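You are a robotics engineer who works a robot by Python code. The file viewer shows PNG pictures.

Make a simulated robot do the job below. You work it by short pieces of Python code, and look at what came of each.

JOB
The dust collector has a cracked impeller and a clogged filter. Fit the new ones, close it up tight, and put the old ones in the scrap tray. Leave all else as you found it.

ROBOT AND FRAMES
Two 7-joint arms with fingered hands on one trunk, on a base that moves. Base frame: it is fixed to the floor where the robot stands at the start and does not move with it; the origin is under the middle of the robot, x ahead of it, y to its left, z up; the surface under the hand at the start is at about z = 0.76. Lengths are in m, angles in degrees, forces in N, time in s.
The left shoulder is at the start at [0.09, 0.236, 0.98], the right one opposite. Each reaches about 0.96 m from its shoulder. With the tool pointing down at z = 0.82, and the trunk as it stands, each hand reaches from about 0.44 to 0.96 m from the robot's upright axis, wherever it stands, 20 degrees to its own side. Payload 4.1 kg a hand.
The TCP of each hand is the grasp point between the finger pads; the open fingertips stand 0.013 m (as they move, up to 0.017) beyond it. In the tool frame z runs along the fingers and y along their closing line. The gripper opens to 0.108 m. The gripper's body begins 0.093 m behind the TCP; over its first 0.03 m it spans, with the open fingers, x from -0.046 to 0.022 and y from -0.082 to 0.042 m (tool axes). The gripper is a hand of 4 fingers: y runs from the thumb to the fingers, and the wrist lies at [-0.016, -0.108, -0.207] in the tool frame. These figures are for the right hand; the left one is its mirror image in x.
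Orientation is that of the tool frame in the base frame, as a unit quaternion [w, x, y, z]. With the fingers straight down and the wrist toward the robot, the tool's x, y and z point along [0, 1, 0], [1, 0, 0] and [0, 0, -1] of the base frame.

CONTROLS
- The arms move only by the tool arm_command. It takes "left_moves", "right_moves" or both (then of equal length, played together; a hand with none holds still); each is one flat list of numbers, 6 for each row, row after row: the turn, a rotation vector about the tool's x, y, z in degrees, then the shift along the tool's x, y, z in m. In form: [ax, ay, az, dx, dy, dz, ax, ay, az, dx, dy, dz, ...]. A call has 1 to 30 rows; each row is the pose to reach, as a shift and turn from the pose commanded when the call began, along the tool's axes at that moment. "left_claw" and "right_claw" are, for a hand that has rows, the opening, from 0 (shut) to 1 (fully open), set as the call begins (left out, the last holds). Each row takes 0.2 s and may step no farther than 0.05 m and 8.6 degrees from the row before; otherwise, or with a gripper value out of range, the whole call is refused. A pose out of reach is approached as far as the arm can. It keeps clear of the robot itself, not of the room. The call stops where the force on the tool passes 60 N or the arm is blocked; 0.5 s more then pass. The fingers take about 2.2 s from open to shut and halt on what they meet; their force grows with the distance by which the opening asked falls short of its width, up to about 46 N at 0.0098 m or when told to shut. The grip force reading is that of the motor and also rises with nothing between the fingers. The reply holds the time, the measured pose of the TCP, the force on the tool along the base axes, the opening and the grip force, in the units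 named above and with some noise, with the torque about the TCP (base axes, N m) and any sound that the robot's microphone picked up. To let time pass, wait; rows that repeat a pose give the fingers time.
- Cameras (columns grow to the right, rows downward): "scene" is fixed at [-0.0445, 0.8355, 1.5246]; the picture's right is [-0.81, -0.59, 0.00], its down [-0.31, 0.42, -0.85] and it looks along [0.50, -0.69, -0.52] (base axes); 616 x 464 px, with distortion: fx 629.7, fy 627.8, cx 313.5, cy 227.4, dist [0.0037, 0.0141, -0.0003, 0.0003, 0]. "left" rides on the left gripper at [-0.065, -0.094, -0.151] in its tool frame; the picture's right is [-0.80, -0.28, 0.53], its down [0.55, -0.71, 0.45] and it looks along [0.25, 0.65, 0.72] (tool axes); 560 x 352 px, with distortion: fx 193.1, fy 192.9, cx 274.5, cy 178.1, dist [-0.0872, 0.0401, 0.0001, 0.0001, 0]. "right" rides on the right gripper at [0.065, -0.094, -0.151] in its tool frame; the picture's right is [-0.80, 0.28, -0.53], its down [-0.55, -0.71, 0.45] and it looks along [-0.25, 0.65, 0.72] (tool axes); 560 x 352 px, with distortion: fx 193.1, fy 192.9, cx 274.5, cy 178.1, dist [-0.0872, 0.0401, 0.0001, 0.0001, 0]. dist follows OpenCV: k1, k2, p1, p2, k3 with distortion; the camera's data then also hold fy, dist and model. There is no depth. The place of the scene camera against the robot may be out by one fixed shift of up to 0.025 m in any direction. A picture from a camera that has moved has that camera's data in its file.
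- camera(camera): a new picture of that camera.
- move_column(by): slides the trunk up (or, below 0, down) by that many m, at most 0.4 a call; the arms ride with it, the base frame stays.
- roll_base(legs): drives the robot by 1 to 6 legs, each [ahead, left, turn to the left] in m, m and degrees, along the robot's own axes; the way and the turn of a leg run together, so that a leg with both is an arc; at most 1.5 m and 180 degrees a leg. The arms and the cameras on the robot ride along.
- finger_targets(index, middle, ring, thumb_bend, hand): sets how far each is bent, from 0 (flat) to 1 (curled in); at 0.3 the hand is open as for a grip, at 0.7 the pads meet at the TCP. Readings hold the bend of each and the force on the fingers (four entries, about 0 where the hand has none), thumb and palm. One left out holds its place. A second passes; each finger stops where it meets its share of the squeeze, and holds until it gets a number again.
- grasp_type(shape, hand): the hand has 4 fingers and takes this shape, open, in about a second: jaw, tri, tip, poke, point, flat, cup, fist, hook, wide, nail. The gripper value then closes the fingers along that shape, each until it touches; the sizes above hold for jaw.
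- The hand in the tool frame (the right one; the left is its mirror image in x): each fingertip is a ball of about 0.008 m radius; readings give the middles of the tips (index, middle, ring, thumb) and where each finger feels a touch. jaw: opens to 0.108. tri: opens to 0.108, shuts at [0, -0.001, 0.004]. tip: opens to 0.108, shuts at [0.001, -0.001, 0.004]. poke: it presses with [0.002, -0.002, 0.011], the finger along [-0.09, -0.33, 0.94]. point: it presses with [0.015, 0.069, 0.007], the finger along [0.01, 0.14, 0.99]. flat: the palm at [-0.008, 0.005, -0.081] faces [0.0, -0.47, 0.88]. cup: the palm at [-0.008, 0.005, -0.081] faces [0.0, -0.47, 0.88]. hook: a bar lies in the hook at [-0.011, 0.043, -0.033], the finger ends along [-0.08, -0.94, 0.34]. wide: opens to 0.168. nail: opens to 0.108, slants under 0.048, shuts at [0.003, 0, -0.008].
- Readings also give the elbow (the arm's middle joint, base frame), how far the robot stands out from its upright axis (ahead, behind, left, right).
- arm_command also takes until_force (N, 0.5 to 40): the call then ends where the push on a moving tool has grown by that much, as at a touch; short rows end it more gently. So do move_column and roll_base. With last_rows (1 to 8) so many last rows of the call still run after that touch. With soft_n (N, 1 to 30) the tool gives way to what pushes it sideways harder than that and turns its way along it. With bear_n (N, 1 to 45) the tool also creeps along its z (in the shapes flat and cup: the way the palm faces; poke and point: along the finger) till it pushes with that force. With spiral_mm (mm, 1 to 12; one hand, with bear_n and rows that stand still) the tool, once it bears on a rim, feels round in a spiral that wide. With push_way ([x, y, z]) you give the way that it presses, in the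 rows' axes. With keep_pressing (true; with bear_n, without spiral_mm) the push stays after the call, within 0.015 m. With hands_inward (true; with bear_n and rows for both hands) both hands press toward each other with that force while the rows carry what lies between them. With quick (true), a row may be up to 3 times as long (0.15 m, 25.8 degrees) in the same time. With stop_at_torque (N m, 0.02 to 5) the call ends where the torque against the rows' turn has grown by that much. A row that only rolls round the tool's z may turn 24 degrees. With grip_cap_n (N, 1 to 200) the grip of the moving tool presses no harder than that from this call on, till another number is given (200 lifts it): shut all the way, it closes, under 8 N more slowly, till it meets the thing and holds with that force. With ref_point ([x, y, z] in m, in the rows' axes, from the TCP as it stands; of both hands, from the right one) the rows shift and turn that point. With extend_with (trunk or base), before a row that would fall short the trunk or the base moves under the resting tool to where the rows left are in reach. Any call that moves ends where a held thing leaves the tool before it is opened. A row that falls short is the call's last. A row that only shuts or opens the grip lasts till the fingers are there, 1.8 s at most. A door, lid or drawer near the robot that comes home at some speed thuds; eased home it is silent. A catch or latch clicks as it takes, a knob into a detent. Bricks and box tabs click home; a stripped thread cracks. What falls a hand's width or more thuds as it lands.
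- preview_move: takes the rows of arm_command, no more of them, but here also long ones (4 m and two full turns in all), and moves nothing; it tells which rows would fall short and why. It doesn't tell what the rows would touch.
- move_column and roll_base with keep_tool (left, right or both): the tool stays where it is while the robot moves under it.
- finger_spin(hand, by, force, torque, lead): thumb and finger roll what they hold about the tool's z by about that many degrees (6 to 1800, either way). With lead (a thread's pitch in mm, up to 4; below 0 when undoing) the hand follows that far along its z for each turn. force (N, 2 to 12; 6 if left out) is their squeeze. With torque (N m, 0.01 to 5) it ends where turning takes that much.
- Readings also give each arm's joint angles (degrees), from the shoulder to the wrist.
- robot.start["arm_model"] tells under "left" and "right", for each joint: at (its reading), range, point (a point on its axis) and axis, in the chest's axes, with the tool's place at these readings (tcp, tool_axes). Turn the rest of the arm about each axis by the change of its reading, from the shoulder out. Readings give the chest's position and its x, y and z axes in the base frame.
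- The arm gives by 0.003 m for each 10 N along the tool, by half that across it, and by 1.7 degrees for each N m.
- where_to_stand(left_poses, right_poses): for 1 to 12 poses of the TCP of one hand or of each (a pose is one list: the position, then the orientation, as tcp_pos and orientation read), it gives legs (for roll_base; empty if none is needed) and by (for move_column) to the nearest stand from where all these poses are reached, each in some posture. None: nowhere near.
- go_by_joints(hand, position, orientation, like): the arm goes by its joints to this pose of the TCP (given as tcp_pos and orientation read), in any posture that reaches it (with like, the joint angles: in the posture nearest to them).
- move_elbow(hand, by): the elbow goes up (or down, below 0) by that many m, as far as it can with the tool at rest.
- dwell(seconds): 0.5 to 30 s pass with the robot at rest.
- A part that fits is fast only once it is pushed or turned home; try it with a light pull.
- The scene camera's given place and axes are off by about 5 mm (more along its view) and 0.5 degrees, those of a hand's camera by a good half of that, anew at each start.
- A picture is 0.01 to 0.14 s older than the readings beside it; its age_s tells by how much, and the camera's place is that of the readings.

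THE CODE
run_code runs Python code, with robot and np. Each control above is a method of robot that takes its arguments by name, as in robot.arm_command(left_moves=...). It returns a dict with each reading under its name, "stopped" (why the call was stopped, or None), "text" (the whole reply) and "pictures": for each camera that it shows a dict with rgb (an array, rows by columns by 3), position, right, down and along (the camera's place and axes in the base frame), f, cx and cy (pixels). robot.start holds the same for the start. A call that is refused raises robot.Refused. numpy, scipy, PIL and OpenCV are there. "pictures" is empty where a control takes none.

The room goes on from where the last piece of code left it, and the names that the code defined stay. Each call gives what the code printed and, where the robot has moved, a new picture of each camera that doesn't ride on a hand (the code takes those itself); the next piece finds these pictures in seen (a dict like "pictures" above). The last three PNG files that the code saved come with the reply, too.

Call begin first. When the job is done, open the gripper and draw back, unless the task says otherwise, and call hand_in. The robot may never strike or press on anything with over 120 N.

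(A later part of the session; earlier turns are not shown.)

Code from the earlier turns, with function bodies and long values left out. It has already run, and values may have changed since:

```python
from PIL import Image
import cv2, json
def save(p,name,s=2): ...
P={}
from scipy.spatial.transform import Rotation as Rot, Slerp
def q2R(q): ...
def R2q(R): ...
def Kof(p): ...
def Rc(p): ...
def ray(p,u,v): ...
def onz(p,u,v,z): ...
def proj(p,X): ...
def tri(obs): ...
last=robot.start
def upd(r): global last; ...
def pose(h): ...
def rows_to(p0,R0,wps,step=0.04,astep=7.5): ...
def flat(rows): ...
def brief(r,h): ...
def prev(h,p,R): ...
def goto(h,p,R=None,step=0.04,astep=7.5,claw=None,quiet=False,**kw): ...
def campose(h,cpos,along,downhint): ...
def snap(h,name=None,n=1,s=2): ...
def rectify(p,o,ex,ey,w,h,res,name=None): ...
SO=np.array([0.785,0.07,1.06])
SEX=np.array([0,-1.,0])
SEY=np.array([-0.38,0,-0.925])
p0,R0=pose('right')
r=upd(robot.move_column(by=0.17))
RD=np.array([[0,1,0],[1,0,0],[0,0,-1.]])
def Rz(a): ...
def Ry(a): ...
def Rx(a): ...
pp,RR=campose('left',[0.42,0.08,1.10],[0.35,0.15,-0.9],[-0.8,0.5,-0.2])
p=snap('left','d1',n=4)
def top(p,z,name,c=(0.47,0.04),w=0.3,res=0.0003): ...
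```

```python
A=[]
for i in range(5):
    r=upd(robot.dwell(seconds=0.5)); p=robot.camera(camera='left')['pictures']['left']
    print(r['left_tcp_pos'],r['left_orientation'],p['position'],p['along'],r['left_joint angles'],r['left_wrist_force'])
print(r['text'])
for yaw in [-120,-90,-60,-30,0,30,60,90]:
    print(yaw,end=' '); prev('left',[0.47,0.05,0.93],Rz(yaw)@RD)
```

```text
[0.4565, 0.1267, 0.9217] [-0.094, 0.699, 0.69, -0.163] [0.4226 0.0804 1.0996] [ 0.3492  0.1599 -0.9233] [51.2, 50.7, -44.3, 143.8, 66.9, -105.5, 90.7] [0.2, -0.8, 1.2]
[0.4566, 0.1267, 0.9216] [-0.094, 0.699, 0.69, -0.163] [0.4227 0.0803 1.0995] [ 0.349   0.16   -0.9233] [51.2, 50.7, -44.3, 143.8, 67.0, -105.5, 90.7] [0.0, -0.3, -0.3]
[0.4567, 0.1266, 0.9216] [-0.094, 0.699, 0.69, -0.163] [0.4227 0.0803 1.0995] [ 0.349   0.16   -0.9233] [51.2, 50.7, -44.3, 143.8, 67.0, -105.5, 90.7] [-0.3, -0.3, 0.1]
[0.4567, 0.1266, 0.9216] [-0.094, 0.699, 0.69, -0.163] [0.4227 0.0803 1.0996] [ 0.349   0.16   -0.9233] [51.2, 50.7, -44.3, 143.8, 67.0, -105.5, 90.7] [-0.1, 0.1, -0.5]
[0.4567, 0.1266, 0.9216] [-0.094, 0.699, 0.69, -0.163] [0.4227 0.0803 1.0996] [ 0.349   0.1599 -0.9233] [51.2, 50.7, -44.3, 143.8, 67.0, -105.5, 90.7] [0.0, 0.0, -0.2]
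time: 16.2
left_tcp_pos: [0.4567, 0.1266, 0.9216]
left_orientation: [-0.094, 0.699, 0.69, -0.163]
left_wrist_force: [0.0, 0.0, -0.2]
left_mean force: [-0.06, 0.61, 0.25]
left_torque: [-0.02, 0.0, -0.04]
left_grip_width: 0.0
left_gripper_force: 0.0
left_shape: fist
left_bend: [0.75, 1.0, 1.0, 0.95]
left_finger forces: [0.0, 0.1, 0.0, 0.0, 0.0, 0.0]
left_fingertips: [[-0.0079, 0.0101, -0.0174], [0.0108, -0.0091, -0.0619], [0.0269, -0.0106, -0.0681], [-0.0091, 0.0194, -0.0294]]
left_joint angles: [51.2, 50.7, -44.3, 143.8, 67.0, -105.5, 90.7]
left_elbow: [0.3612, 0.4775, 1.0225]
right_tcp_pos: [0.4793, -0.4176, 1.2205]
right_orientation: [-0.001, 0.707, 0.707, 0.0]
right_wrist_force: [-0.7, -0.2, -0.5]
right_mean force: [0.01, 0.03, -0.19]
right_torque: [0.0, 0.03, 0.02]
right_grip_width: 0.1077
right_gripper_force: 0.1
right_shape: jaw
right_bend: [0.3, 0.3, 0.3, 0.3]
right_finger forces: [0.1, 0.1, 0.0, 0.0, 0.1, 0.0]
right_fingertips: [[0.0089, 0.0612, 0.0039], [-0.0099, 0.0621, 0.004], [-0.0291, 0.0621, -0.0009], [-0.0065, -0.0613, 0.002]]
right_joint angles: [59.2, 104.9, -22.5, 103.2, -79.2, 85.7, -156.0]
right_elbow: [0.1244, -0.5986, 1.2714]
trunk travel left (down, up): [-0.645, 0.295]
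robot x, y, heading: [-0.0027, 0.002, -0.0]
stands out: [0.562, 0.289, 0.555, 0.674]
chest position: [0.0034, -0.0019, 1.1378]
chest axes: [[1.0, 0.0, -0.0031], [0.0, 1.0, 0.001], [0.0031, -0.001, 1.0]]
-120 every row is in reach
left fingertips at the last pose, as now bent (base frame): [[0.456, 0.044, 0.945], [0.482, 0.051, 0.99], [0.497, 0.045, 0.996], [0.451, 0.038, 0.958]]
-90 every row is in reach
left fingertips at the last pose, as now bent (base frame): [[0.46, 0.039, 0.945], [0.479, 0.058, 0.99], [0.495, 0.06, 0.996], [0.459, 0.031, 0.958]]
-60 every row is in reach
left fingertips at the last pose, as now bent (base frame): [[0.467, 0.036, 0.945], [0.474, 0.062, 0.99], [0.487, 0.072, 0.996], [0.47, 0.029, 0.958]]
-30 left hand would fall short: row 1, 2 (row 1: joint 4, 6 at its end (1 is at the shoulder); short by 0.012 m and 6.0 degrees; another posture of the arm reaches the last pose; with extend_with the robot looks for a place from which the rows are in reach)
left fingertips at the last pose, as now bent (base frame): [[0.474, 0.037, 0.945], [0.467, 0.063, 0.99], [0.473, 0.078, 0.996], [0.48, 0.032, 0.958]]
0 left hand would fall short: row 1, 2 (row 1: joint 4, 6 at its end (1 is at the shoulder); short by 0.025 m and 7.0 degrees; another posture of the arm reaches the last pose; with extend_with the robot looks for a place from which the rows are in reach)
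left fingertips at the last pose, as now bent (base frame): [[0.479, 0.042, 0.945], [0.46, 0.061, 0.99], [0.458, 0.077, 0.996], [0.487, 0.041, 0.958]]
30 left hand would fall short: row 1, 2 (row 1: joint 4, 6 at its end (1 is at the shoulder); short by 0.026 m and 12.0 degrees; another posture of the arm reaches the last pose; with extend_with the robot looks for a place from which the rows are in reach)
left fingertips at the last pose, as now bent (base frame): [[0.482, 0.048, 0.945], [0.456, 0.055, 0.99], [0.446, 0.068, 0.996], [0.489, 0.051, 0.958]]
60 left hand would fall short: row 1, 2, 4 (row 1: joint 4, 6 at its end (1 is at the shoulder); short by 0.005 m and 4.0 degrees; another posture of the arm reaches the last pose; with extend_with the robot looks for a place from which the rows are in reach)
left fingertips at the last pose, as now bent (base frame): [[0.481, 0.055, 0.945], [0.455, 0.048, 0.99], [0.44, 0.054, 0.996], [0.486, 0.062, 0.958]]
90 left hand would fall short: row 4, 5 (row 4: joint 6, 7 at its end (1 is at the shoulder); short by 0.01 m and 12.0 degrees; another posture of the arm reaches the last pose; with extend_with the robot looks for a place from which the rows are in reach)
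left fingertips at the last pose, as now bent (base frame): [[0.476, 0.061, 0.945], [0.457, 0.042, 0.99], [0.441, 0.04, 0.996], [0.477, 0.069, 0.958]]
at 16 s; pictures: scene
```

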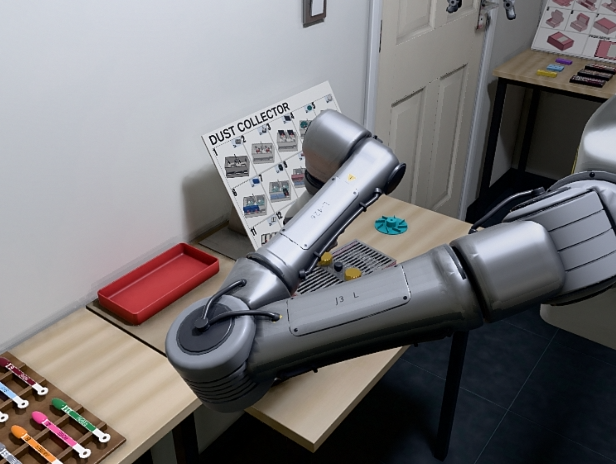

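```python
from scipy.optimize import least_squares
AM=robot.start['arm_model']
def fk(h,q,full=False):
    m=AM[h];R=np.eye(3);t=np.zeros(3);pts=[]
    for i in range(7):
        ax=np.array(m['axis'][i]);ax=ax/np.linalg.norm(ax);pt=np.array(m['point'][i])
        pts.append(R@pt+t)
        Ri=Rot.from_rotvec(ax*np.radians(q[i]-m['at'][i])).as_matrix()
        t=R@(pt-Ri@pt)+t;R=R@Ri
    Rt=R@np.array(m['tool_axes']).T;p=R@np.array(m['tcp'])+t
    return (p,Rt,pts) if full else (p,Rt)
p,R=fk('left',last['left_joint angles']);C=np.array(last['chest axes']).T;print(C@p+last['chest position'],last['left_tcp_pos'])
def ik(h,p,R,chest,q0):
    rg=np.array(AM[h]['range']);mid=rg.mean(1);hw=(rg[:,1]-rg[:,0])/2
    def f(q):
        a,B=fk(h,q)
        return np.r_[(a+chest-p)*1000,np.degrees(Rot.from_matrix(B@R.T).as_rotvec())*3,0.3*((q-mid)/hw)**5]
    s=least_squares(f,np.clip(q0,rg[:,0]+1,rg[:,1]-1),bounds=(rg[:,0],rg[:,1]),max_nfev=40)
    return s.x,np.linalg.norm(s.fun[:6]),np.min(np.minimum(s.x-rg[:,0],rg[:,1]-s.x))
import time
t0=time.time()
q0=np.array(last['left_joint angles'])
for bx in [0,-0.1,-0.2]:
  for cz in [1.14,1.28,1.40]:
    ch=np.array([bx,0,cz]);out=[]
    for yaw in [-100,-55,-10]:
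      for z in [0.80,0.95]:
        q,e,m=ik('left',np.array([0.47,0.04,z]),Rz(yaw)@RD,ch,q0); out.append('%3.0f%s'%(m,'!' if e>1 else ' '))
    for pt,yaw in [([0.55,-0.27,0.78],-60),([0.82,0.17,0.82],-30)]:
        q,e,m=ik('left',np.array(pt),Rz(yaw)@RD,ch,q0); out.append('%3.0f%s'%(m,'!' if e>1 else ' '))
    print(bx,cz,out)
print(time.time()-t0)
```

```text
[0.4535 0.1259 0.9227] [0.4567, 0.1266, 0.9216]
0 1.14 [' 20 ', ' 15 ', ' 10 ', '  2 ', '  9 ', '  0!', ' 29 ', ' 58 ']
0 1.28 [' 34 ', ' 19 ', ' 26 ', '  9 ', ' 27 ', '  8 ', ' 22 ', ' 47 ']
0 1.4 [' 52 ', ' 30 ', ' 45 ', ' 22 ', ' 47 ', ' 22 ', '  5 ', ' 19!']
-0.1 1.14 [' 40 ', ' 36 ', ' 26 ', ' 20 ', ' 23 ', ' 15 ', ' 25 ', ' 19!']
-0.1 1.28 [' 54 ', ' 40 ', ' 41 ', ' 26 ', ' 40 ', ' 22 ', '  4 ', ' 19!']
-0.1 1.4 [' 47 ', ' 50 ', ' 49 ', ' 37 ', ' 45 ', ' 36 ', '  2!', ' 18!']
-0.2 1.14 [' 52 ', ' 39 ', ' 46 ', ' 41 ', ' 41 ', ' 25 ', '  9!', ' 19!']
-0.2 1.28 [' 45 ', ' 52 ', ' 51 ', ' 45 ', ' 47 ', ' 40 ', '  7!', ' 19!']
-0.2 1.4 [' 19!', ' 48 ', ' 43 ', ' 53 ', ' 39 ', ' 48 ', '  5!', ' 15!']
13.691565036773682
at 16 s; pictures: none, as the robot has not moved
```

```python
r=upd(robot.move_column(by=0.145)); brief(r,'left'); print(last['chest position'])
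V=[]
def view(h,pos,R,name,n=2):
    r=goto(h,pos,R)
    upd(robot.dwell(seconds=0.5))
    p=snap(h,name,n=n); p['tool']=pose(h); p['h']=h; V.append(p); print(last[h+'_joint angles'],last[h+'_elbow']); return p
view('left',[0.50,0.12,0.98],Rz(0)@RD,'c0')
view('left',[0.53,0.08,0.95],Rz(-50)@Ry(15)@RD,'c1')
view('left',[0.54,0.02,0.95],Rz(-100)@Ry(15)@RD,'c2');
```

```text
left pos [0.457  0.1276 1.0659] q [-0.094, 0.699, 0.69, -0.163] F [0.5, 1.5, 0.7] T [0.0, 0.0, -0.01] w 0.0 gf 0.1 stop None t 18.6
[0.0035, -0.0016, 1.2835]
left pos [0.5011 0.1212 0.9794] q [0.001, 0.706, 0.708, 0.0] F [0.7, -0.4, 0.9] T [0.01, 0.03, -0.01] w 0.0 gf 0.0 stop None t 19.8
   | left joints allow a turn about the tool's z of: [280.0, -60.0]
[43.8, 46.4, -65.8, 140.2, 21.3, -100.8, 87.5] [0.3375, 0.4641, 1.1046]
left pos [0.5272 0.0787 0.9505] q [-0.122, 0.932, 0.337, -0.044] F [-0.3, 0.8, 0.0] T [0.0, -0.02, -0.07] w 0.0 gf 0.0 stop None t 22.3
   | left joints allow a turn about the tool's z of: [210.0, -120.0]
[56.8, 47.4, -68.2, 124.4, 56.1, -73.3, 36.8] [0.3825, 0.4481, 1.1691]
left pos [0.541  0.0195 0.9487] q [-0.13, 0.988, -0.085, 0.01] F [-0.2, 0.9, 0.1] T [0.0, -0.02, 0.0] w 0.0 gf 0.1 stop None t 24.7
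   | left joints allow a turn about the tool's z of: [170.0, -160.0]
[67.3, 39.4, -71.6, 111.4, 81.7, -67.6, -17.6] [0.4306, 0.3824, 1.2029]
at 25 s; pictures: scene, c0.png, c1.png, c2.png
```

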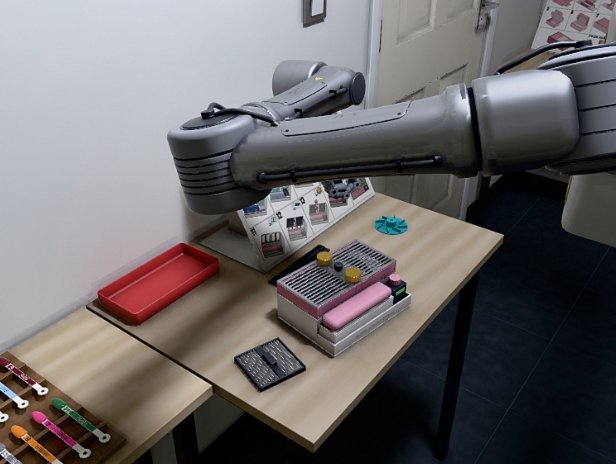

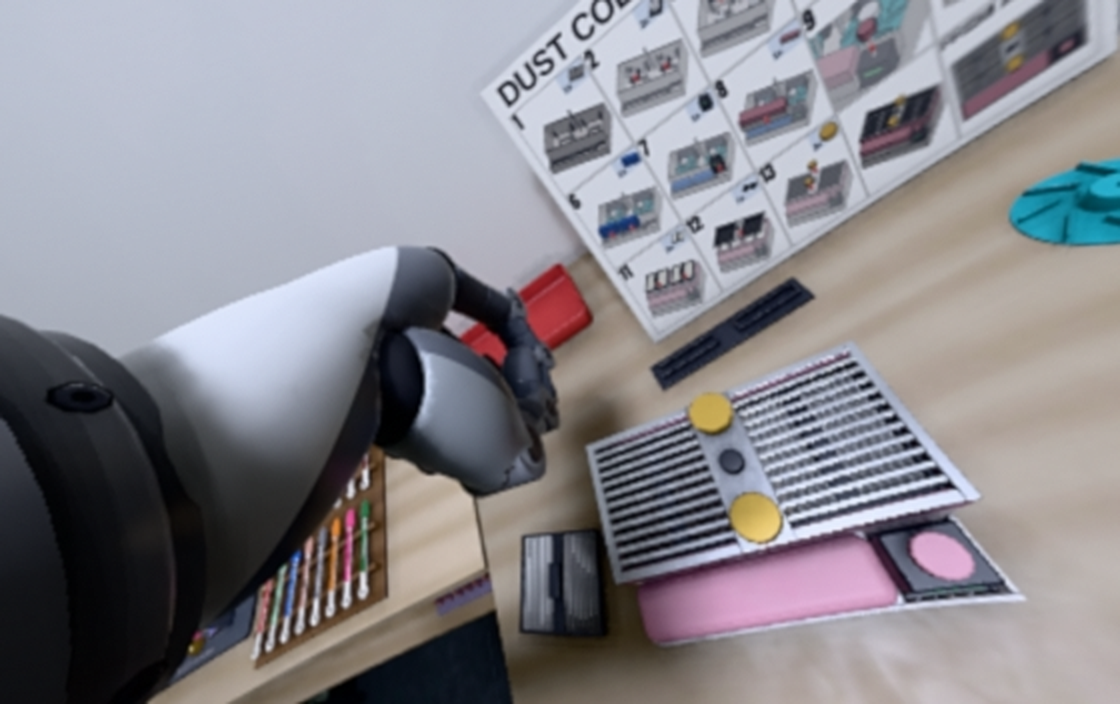

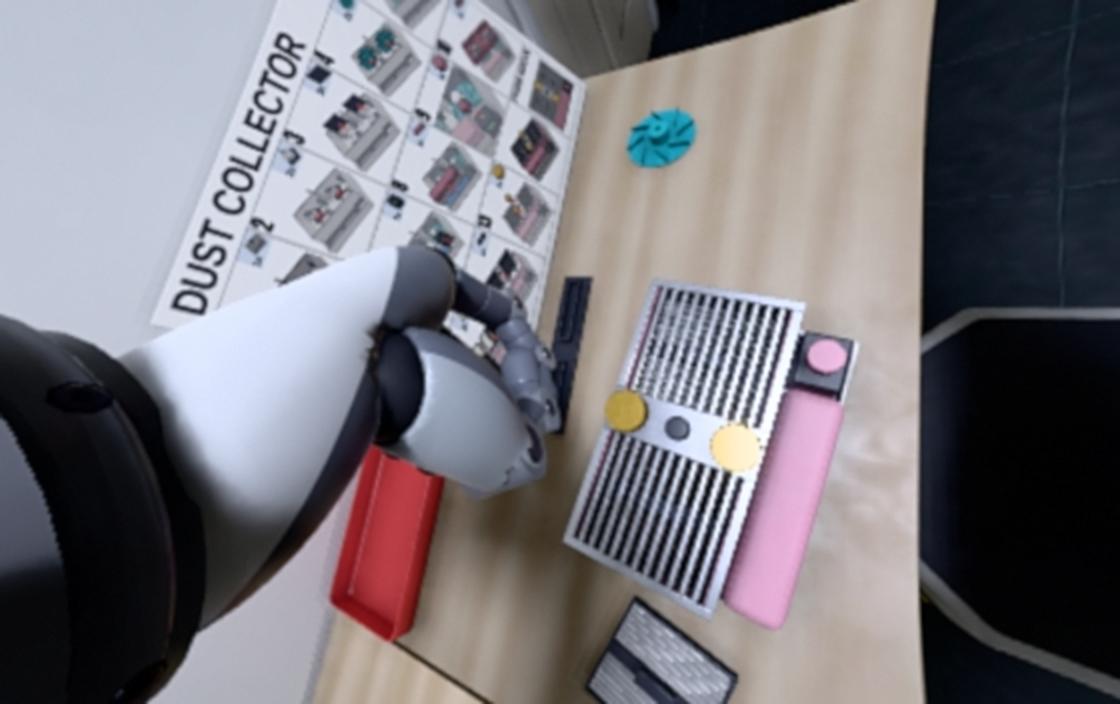

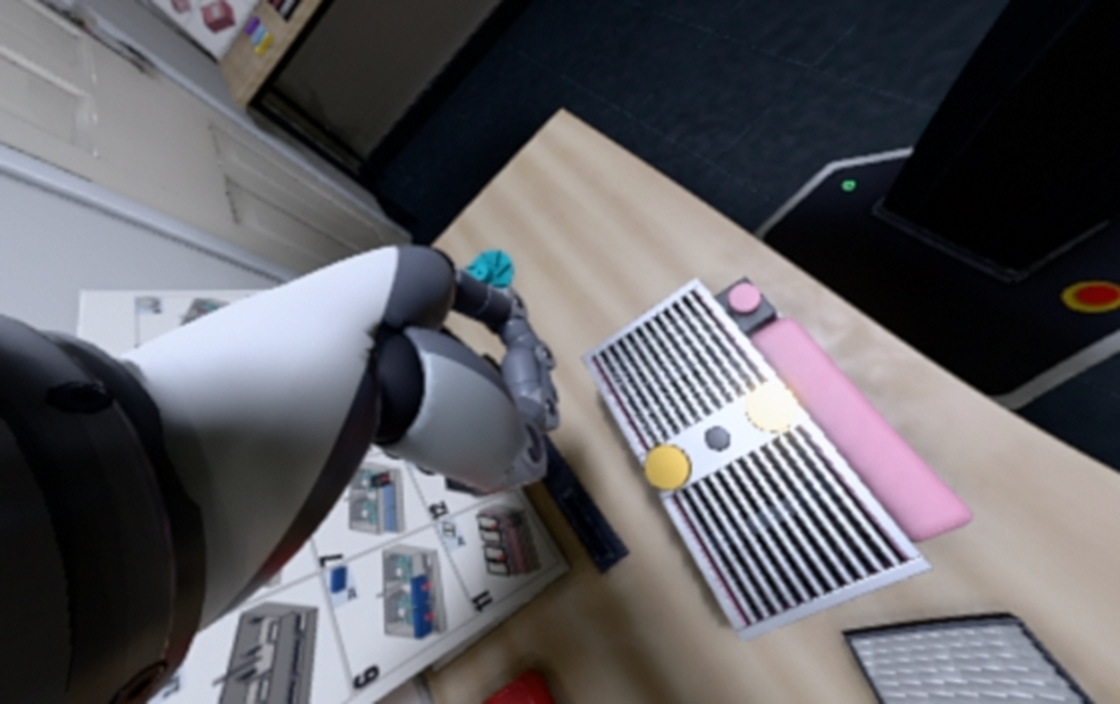

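```python
view('left',[0.54,0.10,0.95],Rz(-75)@Ry(-15)@RD,'c3')
view('left',[0.55,0.13,0.93],Rz(-20)@Ry(-12)@RD,'c4')
view('left',[0.55,0.19,0.93],Rz(25)@Ry(15)@RD,'c5');
```

```text
left pos [0.54   0.1011 0.952 ] q [0.13, 0.983, 0.127, 0.017] F [0.4, 0.0, 0.4] T [-0.02, -0.01, -0.02] w 0.0 gf 0.0 stop None t 26.9
   | left joints allow a turn about the tool's z of: [250.0, -110.0]
[42.3, 59.4, -57.4, 123.1, 76.0, -37.3, -12.7] [0.2974, 0.5266, 1.157]
left pos [0.5479 0.1304 0.931 ] q [0.088, 0.813, 0.572, 0.057] F [0.4, -0.2, -0.1] T [-0.04, -0.01, -0.02] w 0.0 gf 0.1 stop None t 29.6
   | left joints allow a turn about the tool's z of: [300.0, -80.0]
[19.8, 39.3, -46.0, 129.8, 8.1, -72.6, 47.3] [0.2216, 0.4532, 1.0019]
left pos [0.5511 0.1913 0.9308] q [-0.068, 0.532, 0.837, -0.109] F [0.5, 0.4, -0.1] T [-0.04, 0.01, -0.04] w 0.0 gf 0.1 stop None t 31.8
   | left joints allow a turn about the tool's z of: [260.0, -70.0]
[27.2, 27.6, -33.4, 120.6, 20.0, -115.2, 72.0] [0.2726, 0.3841, 0.9912]
at 32 s; pictures: scene, c3.png, c4.png, c5.png
```

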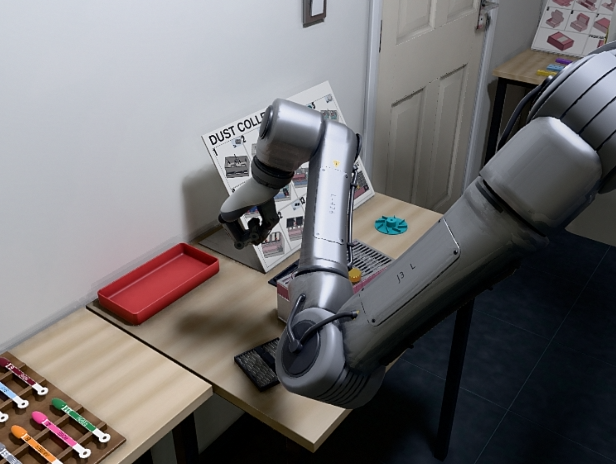

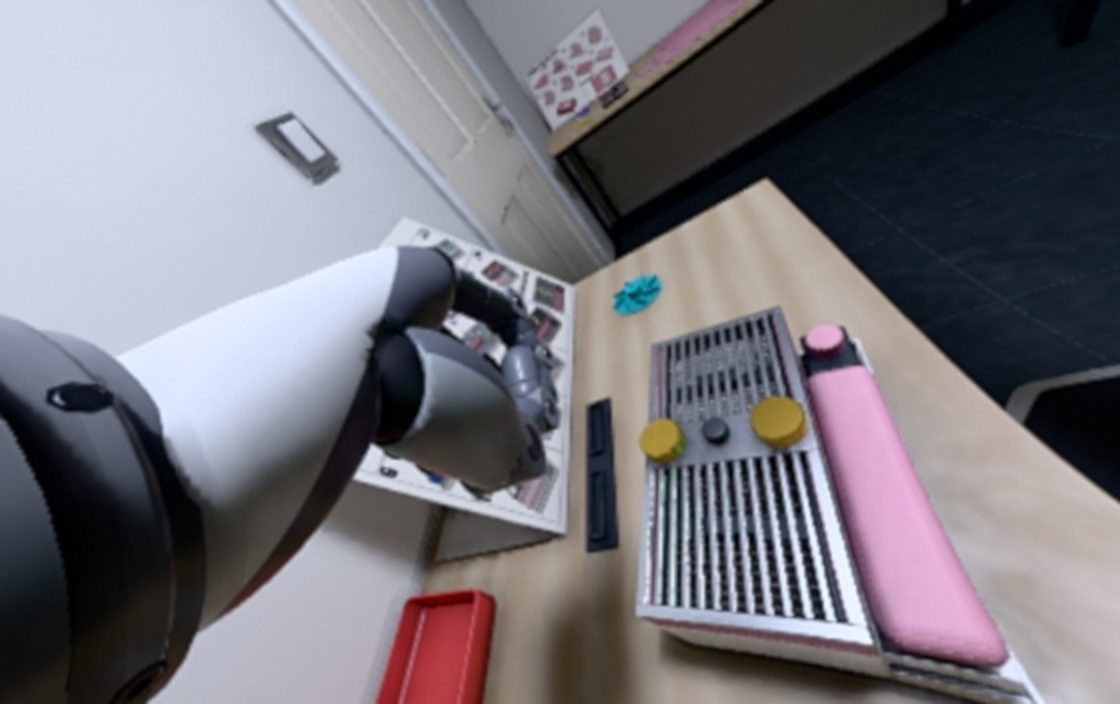

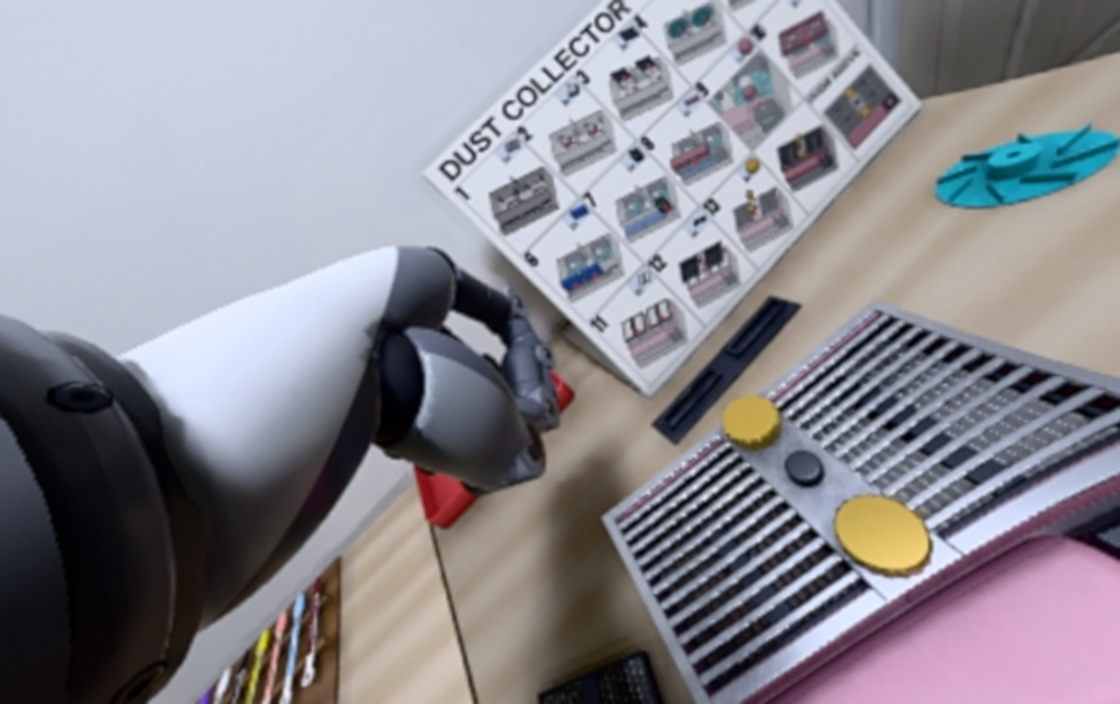

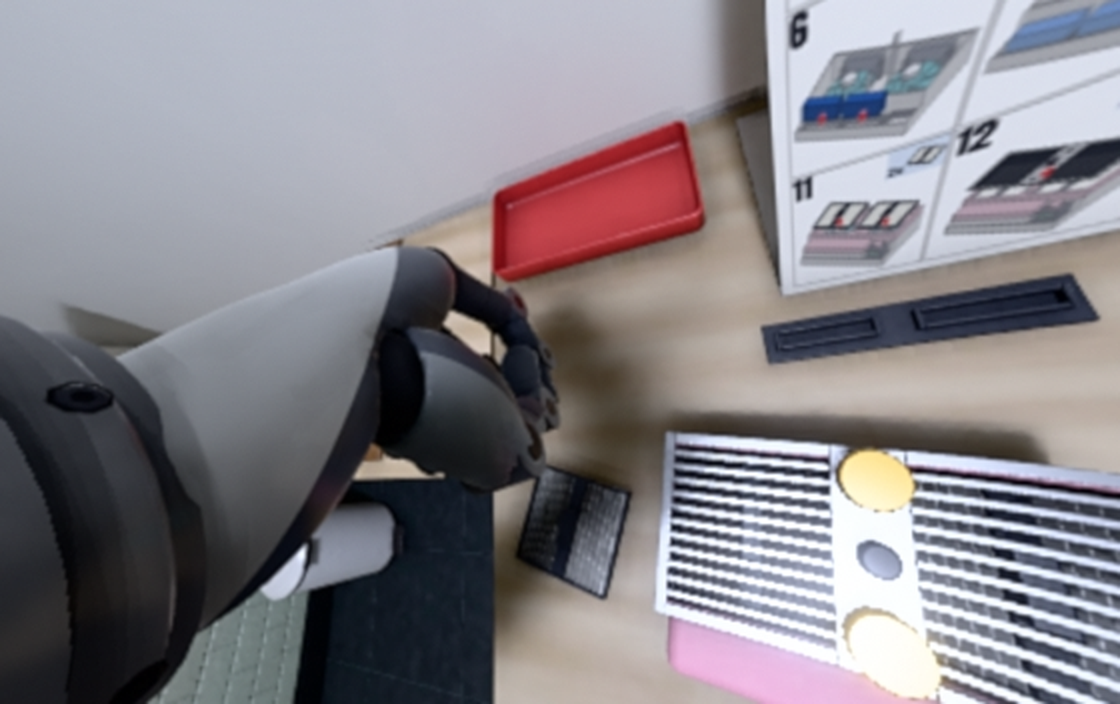

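```python
OBS={'sBL':dict(d1=(563,222),c0=(655,343),c2=(569,569),c3=(566,535),c4=(649,396),c5=(783,296),s1=(643,599),s2=(381,651),left=(835,373)),
'sBR':dict(c1=(586,79),c3=(574,285),c4=(921,104),s2=(964,516)),
'sTL':dict(c0=(480,95),c1=(151,322),c3=(354,481),c4=(422,173),s1=(536,212)),
'sTR':dict(c2=(81,290),c3=(404,218),s2=(802,101)),
'gFL':dict(c0=(587,447),c1=(563,541),c2=(744,640),c3=(637,613),c4=(602,518),c5=(667,433),left=(824,552)),
'gFR':dict(d1=(767,215),c0=(850,342),c1=(654,279),c2=(582,358),c3=(652,345),c4=(877,303)),
'gNR':dict(d1=(854,356),c0=(980,498),c1=(805,304),c2=(697,279),c3=(779,306)),
'gNL':dict(c0=(616,584),c1=(710,617),c2=(931,568),c3=(872,643),c5=(656,609)),
'hNL':dict(d1=(572,274),c0=(664,390),c2=(628,553),c3=(618,547),c4=(675,444),c5=(769,364),s1=(624,695),left=(864,444)),
'hFL':dict(d1=(557,251),c0=(651,368),c2=(603,574),c3=(586,552),c4=(652,424),c5=(762,327),s1=(620,637),left=(834,409)),
'hNR':dict(d1=(724,174),c0=(815,296),c1=(592,277),c3=(610,398),c4=(801,304),c5=(1099,318),s1=(954,671)),
'nutF':dict(d1=(629,290),c0=(710,411),c1=(625,410),c2=(666,467),c3=(661,438),c4=(750,419),c5=(877,480)),
'nutN':dict(d1=(674,392),c0=(756,516),c1=(736,447),c2=(771,407),c3=(778,418),c4=(882,533),c5=(893,653)),
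'knob':dict(d1=(651,339),c0=(731,460),c1=(676,427),c2=(717,438),c3=(714,428),c4=(804,466),c5=(879,559)),
'pink':dict(d1=(816,407),c0=(942,555),c1=(827,355),c2=(744,297),c3=(824,337)),
'imp':dict(d1=(970,71),c1=(657,128),c4=(1013,155)),
}
def corr(p,d):
    q=dict(p);R=Rc(p);q['position']=np.array(p['position'])+R@d[:3];R2=R@Rot.from_rotvec(d[3:6]).as_matrix()
    q['right'],q['down'],q['along']=R2.T;return q
def h2(uv): return ((uv[0]+0.5)/2-0.5,(uv[1]+0.5)/2-0.5)
names=list(OBS)
X0=np.array([tri([(P[k],*h2(uv)) for k,uv in OBS[n].items()])[0] for n in names])
def res(x):
    Q={k:corr(P[k],x[:6]) for k in ['d1','c0','c1','c2','c3','c4','c5','s1','s2','left']};X=x[6:].reshape(-1,3);o=[]
    for i,n in enumerate(names):
        for k,uv in OBS[n].items(): o+=list(proj(Q[k],X[i])[0]-h2(uv))
    return np.r_[o,x[:3]/0.004*0.5,x[3:6]/0.008*0.5]
x0=np.r_[np.zeros(6),X0.ravel()];print(np.std(res(x0)))
s=least_squares(res,x0,x_scale=0.001,loss='soft_l1');print(np.std(s.fun),s.x[:3]*1000,np.degrees(s.x[3:6]))
cov=np.linalg.inv(s.jac.T@s.jac)*np.var(s.fun);print(np.sqrt(np.diag(cov))[:9]*1000)
LM=dict(zip(names,s.x[6:].reshape(-1,3)));DL=s.x[:6]
for n,a in zip(names,X0): print(n,LM[n],a)
```

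```text
4.883708946605559
4.7430699272293655 [0.6348 1.59   5.139 ] [-0.0408  0.1742  0.3699]
[ 3.8612  5.3173  3.3383 16.1376 11.3916 10.9087  5.3036  3.4042  9.5094]
sBL [0.6617 0.0599 0.7645] [0.6613 0.0594 0.7672]
sBR [ 0.6563 -0.3528  0.7694] [ 0.6549 -0.3525  0.779 ]
sTL [0.8092 0.0587 1.023 ] [0.7159 0.0663 1.0265]
sTR [ 0.8055 -0.3566  1.023 ] [ 0.8124 -0.3617  1.0281]
gFL [0.5546 0.1522 0.8433] [0.5542 0.1521 0.8444]
gFR [ 0.5187 -0.0487  0.8423] [ 0.5187 -0.0505  0.846 ]
gNR [ 0.4174 -0.0312  0.8429] [ 0.4168 -0.0332  0.8463]
gNL [0.4531 0.1703 0.8421] [0.4515 0.1705 0.841 ]
hNL [0.6079 0.0798 0.7608] [0.6084 0.0789 0.7616]
hFL [0.6388 0.0794 0.7624] [0.6397 0.0786 0.763 ]
hNR [ 0.6073 -0.0883  0.7626] [ 0.6098 -0.0926  0.7612]
nutF [0.5216 0.0535 0.855 ] [0.5221 0.0523 0.8561]
nutN [0.4498 0.0657 0.8541] [0.4493 0.0645 0.8554]
knob [0.4865 0.0599 0.8537] [0.486  0.0585 0.8559]
pink [ 0.4018 -0.0028  0.8256] [ 0.4008 -0.0046  0.8288]
imp [ 0.5577 -0.2661  0.7662] [ 0.5609 -0.2725  0.768 ]
at 32 s; pictures: none, as the robot has not moved
```

```python
del OBS['sTL']['c3']
s=least_squares(res,x0,x_scale=0.001,loss='soft_l1');print(np.std(s.fun),s.x[:3]*1000,np.degrees(s.x[3:6]))
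LM=dict(zip(names,s.x[6:].reshape(-1,3)));DL=s.x[:6];xs0=s.x.copy()
# patch matches on the sheet
o=LM['sTL'];ex=LM['sTR']-o;W=np.linalg.norm(ex);ex/=W;ey=LM['sBL']-o;ey-=ex*(ey@ex);Hh=np.linalg.norm(ey);ey/=Hh
print(W,Hh,ex,ey)
handpoly=np.array([(0,300),(120,335),(390,230),(460,240),(540,280),(580,400),(560,500),(400,500),(230,640),(160,704),(0,704)])/2
def sheet_rect(p,hand='left'):
    q=dict(p);im=rectify(q,o,ex,ey,W,Hh,0.0006)
    m=np.zeros(p['rgb'].shape,np.uint8);m[3:-3,3:-3]=255
    if hand=='left': cv2.fillPoly(m,[handpoly.astype(np.int32)],(0,0,0))
    else: cv2.fillPoly(m,[(np.array([560,0])+handpoly*[-1,1]).astype(np.int32)],(0,0,0))
    q['rgb']=m;mm=rectify(q,o,ex,ey,W,Hh,0.0006)[:,:,0]>250
    g=cv2.cvtColor(im,cv2.COLOR_RGB2GRAY).astype(np.float32)+5
    g=cv2.GaussianBlur(np.log(g),(0,0),2.0);g=g-cv2.GaussianBlur(g,(0,0),10)
    return g,mm
keys=['s1','s2','d1','c0','c1','c2','c4','c5','left']
RS={k:sheet_rect(corr(P[k],DL)) for k in keys}
def match(ga,gb,cx,cy,r=32,m=8):
    t=ga[cy-r:cy+r,cx-r:cx+r];im=gb[cy-r-m:cy+r+m,cx-r-m:cx+r+m]
    c=cv2.matchTemplate(im,t,cv2.TM_CCOEFF_NORMED);j,i=np.unravel_index(c.argmax(),c.shape)
    if c.max()<0.85 or i in(0,2*m) or j in (0,2*m): return None
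    dx=0.5*(c[j,i-1]-c[j,i+1])/(c[j,i-1]-2*c[j,i]+c[j,i+1]);dy=0.5*(c[j-1,i]-c[j+1,i])/(c[j-1,i]-2*c[j,i]+c[j+1,i])
    return i-m+dx,j-m+dy
TR=[]
gh,gw=RS['s1'][0].shape
for cy in range(50,gh-45,55):
  for cx in range(50,gw-45,55):
    ok=[k for k in keys if RS[k][1][cy-42:cy+42,cx-42:cx+42].all()]
    if len(ok)<2: continue
    ref=ok[0];ob={}
    if RS[ref][0][cy-32:cy+32,cx-32:cx+32].std()<0.08: continue
    for k in ok:
        d=(0,0) if k==ref else match(RS[ref][0],RS[k][0],cx,cy)
        if d is not None: ob[k]=proj(corr(P[k],DL),o+ex*(cx+d[0])*0.0006+ey*(cy+d[1])*0.0006)[0]
    if len(ob)>=2: TR.append(ob)
print(len(TR),sum(map(len,TR)))
nrm=np.cross(ex,ey)
def res2(x):
    Q={k:corr(P[k],x[:6]) for k in keys}
    n=nrm+x[-3]*ex+x[-2]*ey;n/=np.linalg.norm(n);c=o+ex*W/2+ey*Hh/2+nrm*x[-1]
    pts={}
    for k in keys:
        idx=[i for i,ob in enumerate(TR) if k in ob]
        if not idx: continue
        D=NR_[k]@Rc(Q[k]).T;oo=Q[k]['position'];t=((c-oo)@n)/(D@n)
        for i,X in zip(idx,oo+D*t[:,None]): pts.setdefault(i,[]).append(X)
    out=[]
    for i,l in pts.items():
        l=np.array(l);out+=list(((l-l.mean(0))@np.array([ex,ey]).T).ravel()*1000*1.5)
    return np.r_[res(x[:-3]),out]
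NR_={}
for k in keys:
    uv=np.array([ob[k] for ob in TR if k in ob])
    if len(uv): NR_[k]=np.array([ray(P[k],*a)[1]@Rc(P[k]) for a in uv])
s=least_squares(res2,np.r_[xs0,0,0,0],x_scale=0.001,loss='soft_l1');print(np.std(s.fun),s.x[:3]*1000,np.degrees(s.x[3:6]),s.x[-3:])
cov=np.linalg.inv(s.jac.T@s.jac)*np.var(s.fun);print(np.sqrt(np.diag(cov))[:9]*1000)
LM=dict(zip(names,s.x[6:-3].reshape(-1,3)));DL=s.x[:6]
for n in names: print(n,LM[n])
```

```text
0.6690396587414956 [0.6708 2.1592 5.0648] [0.051  0.1639 0.3097]
0.41571506896668475 0.29718046841027196 [ 0.0009 -1.     -0.0028] [-0.4842  0.002  -0.875 ]
79 304
0.6952496370163407 [-0.2491  1.9977  4.8651] [-0.0631  0.3245  0.188 ] [0.0063 0.0205 0.0005]
[0.1902 0.1969 0.1642 0.4395 0.4195 0.2981 0.727  0.4504 1.2124]
sBL [0.6616 0.0598 0.7637]
sBR [ 0.656  -0.3536  0.7697]
sTL [0.8061 0.0594 1.0238]
sTR [ 0.8072 -0.3574  1.0223]
gFL [0.5541 0.1525 0.8435]
gFR [ 0.5189 -0.049   0.8419]
gNR [ 0.4171 -0.0319  0.8418]
gNL [0.4526 0.1706 0.8418]
hNL [0.6077 0.0798 0.7603]
hFL [0.6388 0.0793 0.7616]
hNR [ 0.6072 -0.089   0.7623]
nutF [0.5215 0.0536 0.8549]
nutN [0.4495 0.0658 0.8542]
knob [0.4862 0.0599 0.8539]
pink [ 0.4013 -0.0033  0.8248]
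imp [ 0.5564 -0.2631  0.77  ]
at 32 s; pictures: none, as the robot has not moved
```

```python
from PIL import ImageDraw
DC={'left':DL,'right':np.zeros(6)}
def C_(k): return corr(P[k],DC[P[k].get('h','left')])
def topm(p,z,c,w,res,marks=(),circ=(),grid=0.01):
    im=Image.fromarray(rectify(p,[c[0]+w/2,c[1]+w/2,z],[0,-1,0],[-1,0,0],w,w,res));d=ImageDraw.Draw(im)
    f=lambda x,y:((c[1]+w/2-y)/res,(c[0]+w/2-x)/res)
    for m in marks:
        u,v=f(m[0],m[1]);d.line([u-5,v,u+5,v],fill=(255,0,0));d.line([u,v-5,u,v+5],fill=(255,0,0))
    for m,r in circ:
        u,v=f(m[0],m[1]);d.ellipse([u-r/res,v-r/res,u+r/res,v+r/res],outline=(0,255,0))
    return im
def mosaic(ims,name,nc=3):
    w=max(i.width for i in ims);h=max(i.height for i in ims);nr=(len(ims)+nc-1)//nc
    M=Image.new('RGB',(w*min(nc,len(ims)),h*nr))
    for i,im in enumerate(ims): M.paste(im,((i%nc)*w,(i//nc)*h))
    M.save(name)
def crop(p,X,r=40,s=6):
    u,v=proj(p,X)[0];im=Image.fromarray(p['rgb']).crop((int(u-r),int(v-r),int(u+r),int(v+r)));return im.resize((im.width*s,im.height*s),Image.LANCZOS)
mosaic([topm(C_(k),0.8545,(0.486,0.06),0.12,0.00025,[LM['nutF'],LM['nutN'],LM['knob']],[(LM['nutF'],0.015),(LM['nutN'],0.015),(LM['knob'],0.007)]) for k in ['d1','c0','c1','c2','c3','c4']],'m1.png')
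mosaic([crop(P['scene'],[0.486,0.06,0.85],50,7),crop(P['scene'],[0.55,-0.27,0.77],35,10),crop(seen['scene'],[0.48,0.25,0.77],50,7),crop(P['c3'],LM['knob'],50,7)],'m2.png',2)
```

```text
at 32 s; pictures: m1.png, m2.png
```

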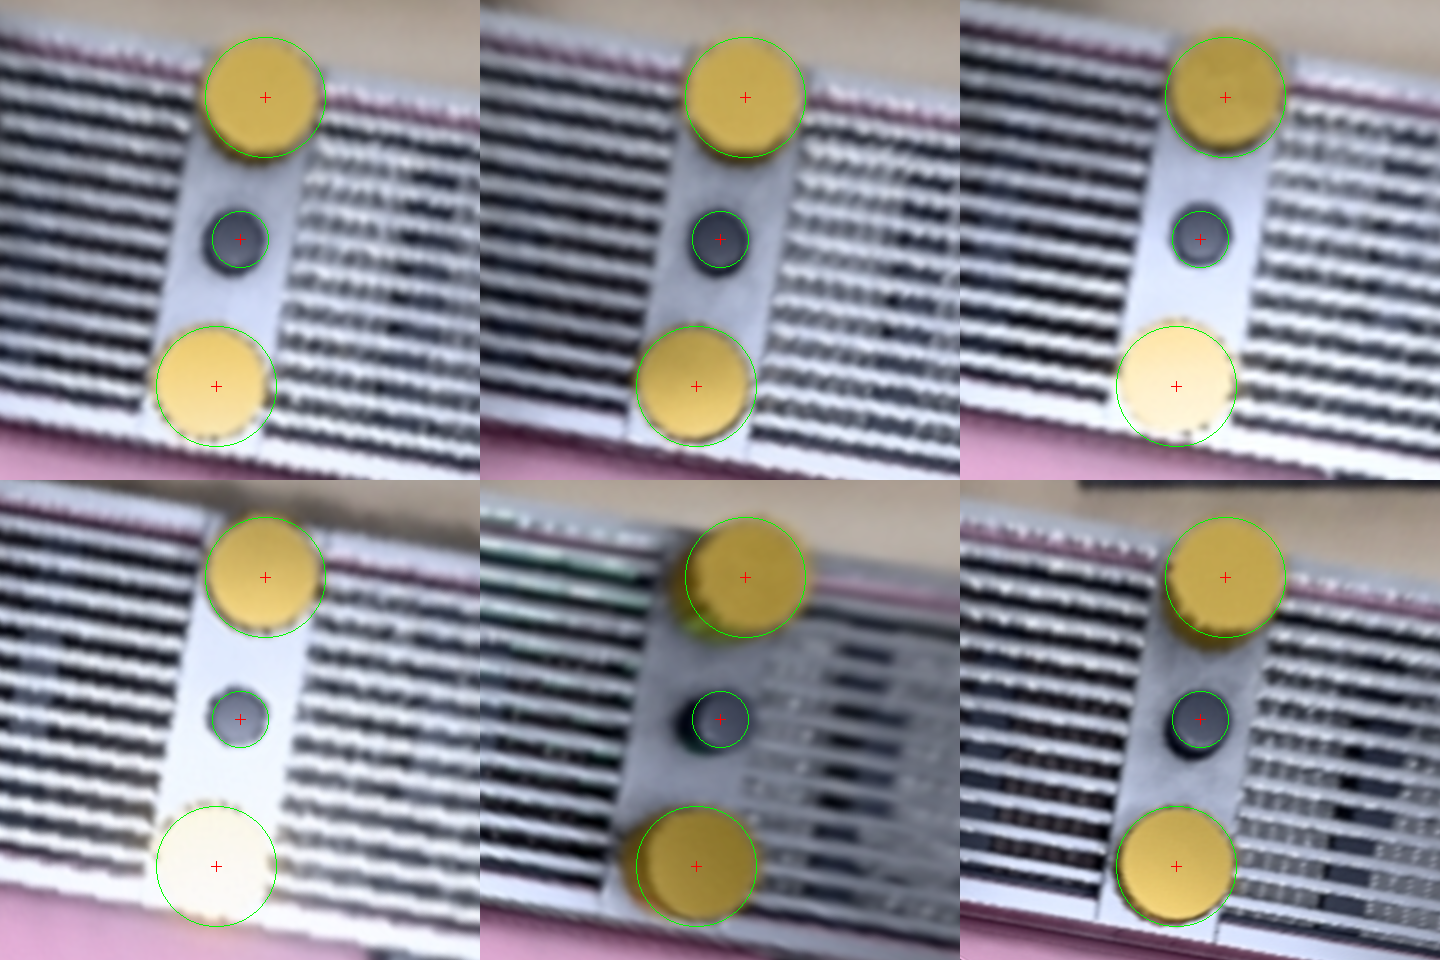

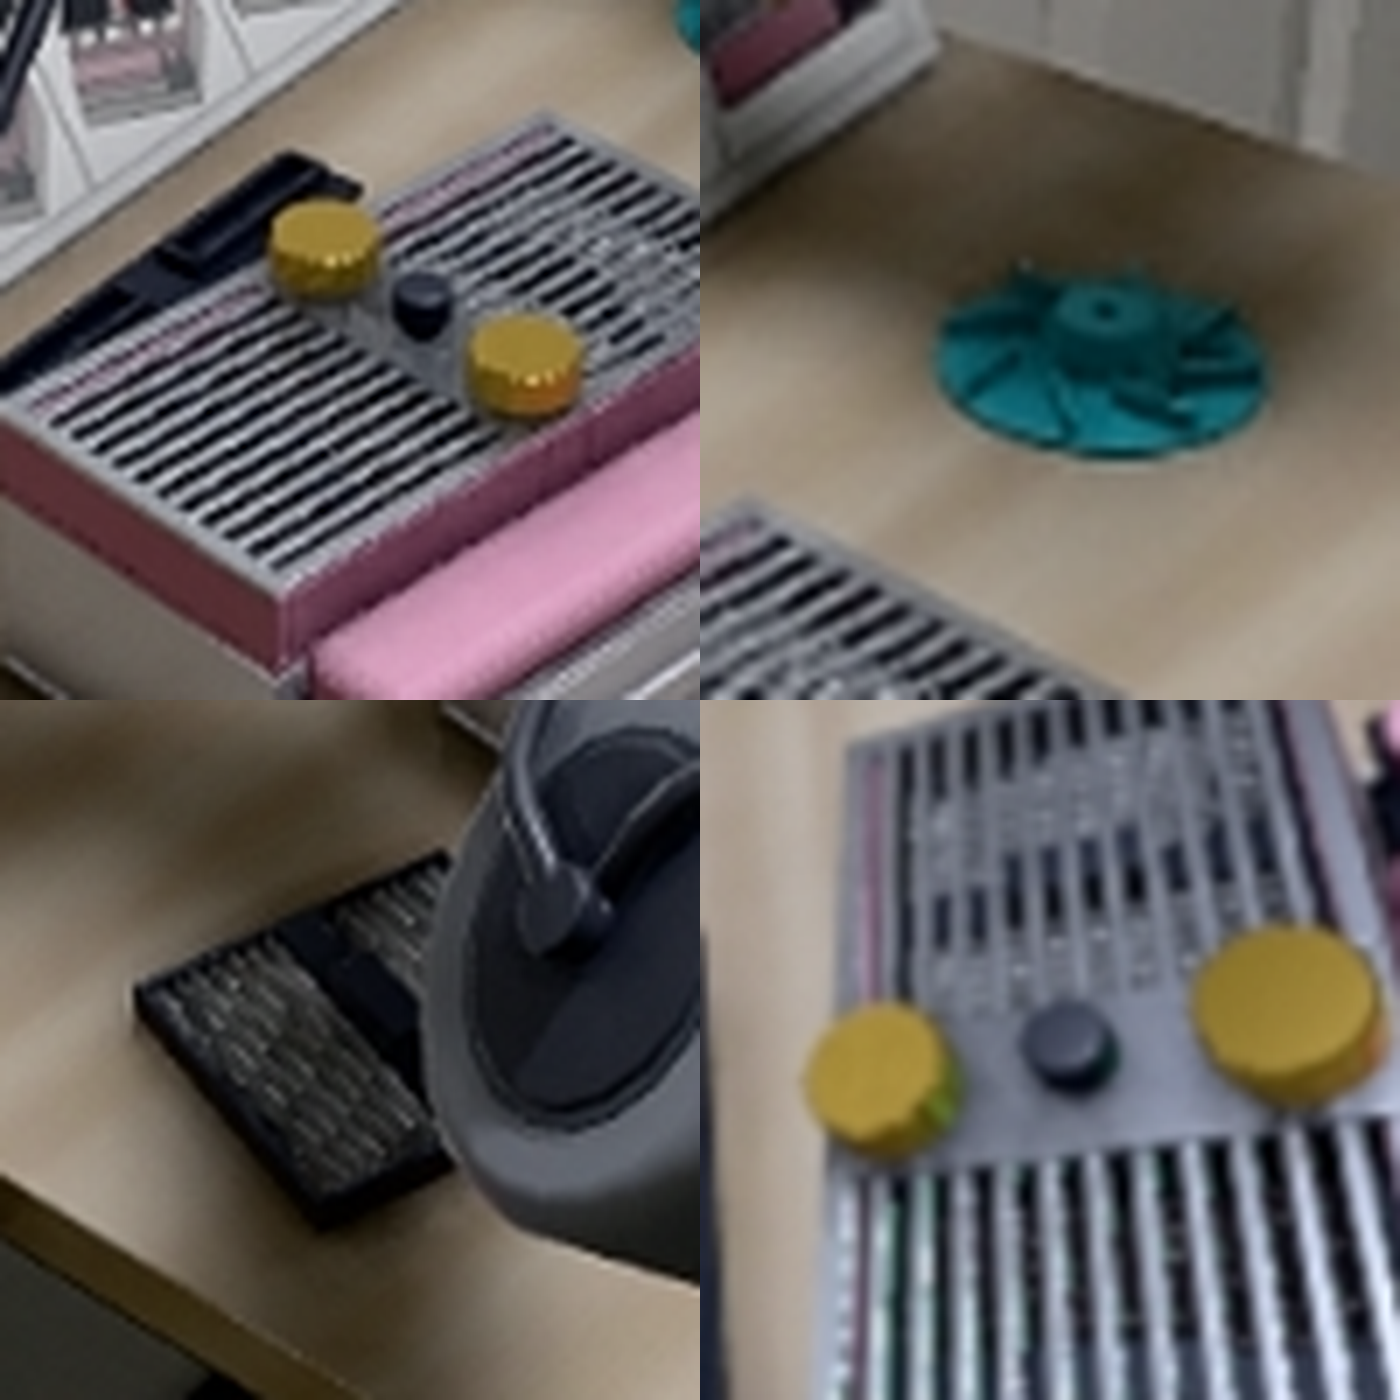

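```python
DEV=np.array([0.486,0.060]);DYAW=-9.9
ea=np.array([np.cos(np.radians(DYAW)),np.sin(np.radians(DYAW)),0]);eb=np.array([-ea[1],ea[0],0])
def dev(a,b,z): return np.array([DEV[0],DEV[1],z])+a*ea+b*eb
RG=Rz(DYAW-90)@RD
goto('left',[0.52,0.15,0.98],Rz(-20)@RD)
goto('left',[0.45,0.066,0.95],RG); print(last['left_joint angles'],last['left_elbow'])
def hold(h,n=2,claw=None,**kw):
    a={h+'_moves':[0.]*6*n}
    if claw is not None: a[h+'_claw']=claw
    return upd(robot.arm_command(**a,**kw))
for sh in ['nail','tip']:
    r=upd(robot.grasp_type(shape=sh,hand='left')); print(sh,r['left_fingertips'])
    for c in [0.45,0.28,0.14]:
        r=hold('left',3,c); print(c,r['left_grip_width'],r['left_bend'],r['left_fingertips'])
    p=snap('left',sh+'_air')
r=hold('left',3,0.42)
```

```text
left pos [0.5195 0.1487 0.9805] q [-0.002, 0.819, 0.573, 0.001] F [-0.4, 0.8, 0.5] T [-0.01, 0.01, -0.01] w 0.0 gf 0.1 stop None t 34.2
   | left joints allow a turn about the tool's z of: [250.0, -30.0]
left pos [0.4515 0.0673 0.9482] q [0.002, 0.996, -0.087, -0.002] F [-0.1, -0.5, 0.0] T [0.0, 0.03, 0.0] w 0.0 gf 0.0 stop None t 36.9
   | left joints allow a turn about the tool's z of: [190.0, -100.0]
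[38.1, 44.7, -46.4, 129.4, 77.9, -73.8, -23.7] [0.3189, 0.4631, 1.0825]
nail [[-0.0005, 0.0564, 0.0057], [0.0101, -0.0052, -0.0514], [0.0266, -0.0085, -0.0605], [0.0063, -0.0542, 0.0043]]
0.45 0.0492 [0.58, 0.93, 0.95, 0.31] [[-0.0007, 0.0328, -0.0067], [0.0097, -0.0042, -0.0508], [0.0266, -0.0085, -0.0605], [0.0021, -0.0317, -0.0081]]
0.28 0.0294 [0.67, 0.93, 0.95, 0.29] [[-0.001, 0.0227, -0.0073], [0.0096, -0.0032, -0.0507], [0.0269, -0.0082, -0.0588], [-0.0004, -0.024, -0.0093]]
0.14 0.0141 [0.71, 0.93, 0.95, 0.29] [[-0.001, 0.0156, -0.0074], [0.0096, -0.0032, -0.0507], [0.0269, -0.0083, -0.0599], [-0.0009, -0.0165, -0.0088]]
tip [[-0.0007, 0.0598, 0.0039], [0.0096, -0.0032, -0.0507], [0.0269, -0.0083, -0.0599], [0.0071, -0.06, 0.0022]]
0.45 0.049 [0.52, 0.93, 0.95, 0.51] [[0.0002, 0.0315, 0.0037], [0.0096, -0.0032, -0.0507], [0.0268, -0.0068, -0.0586], [0.003, -0.0318, 0.0028]]
0.28 0.0302 [0.58, 0.93, 0.95, 0.59] [[0.0004, 0.0238, 0.0039], [0.0096, -0.0032, -0.0507], [0.0272, -0.0071, -0.0599], [0.0013, -0.0242, 0.0026]]
0.14 0.014 [0.64, 0.93, 0.95, 0.65] [[-0.0013, 0.014, 0.0042], [0.0096, -0.0032, -0.0507], [0.0267, -0.008, -0.0594], [0.0002, -0.0153, 0.0033]]
at 51 s; pictures: scene, nail_air.png, tip_air.png
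```

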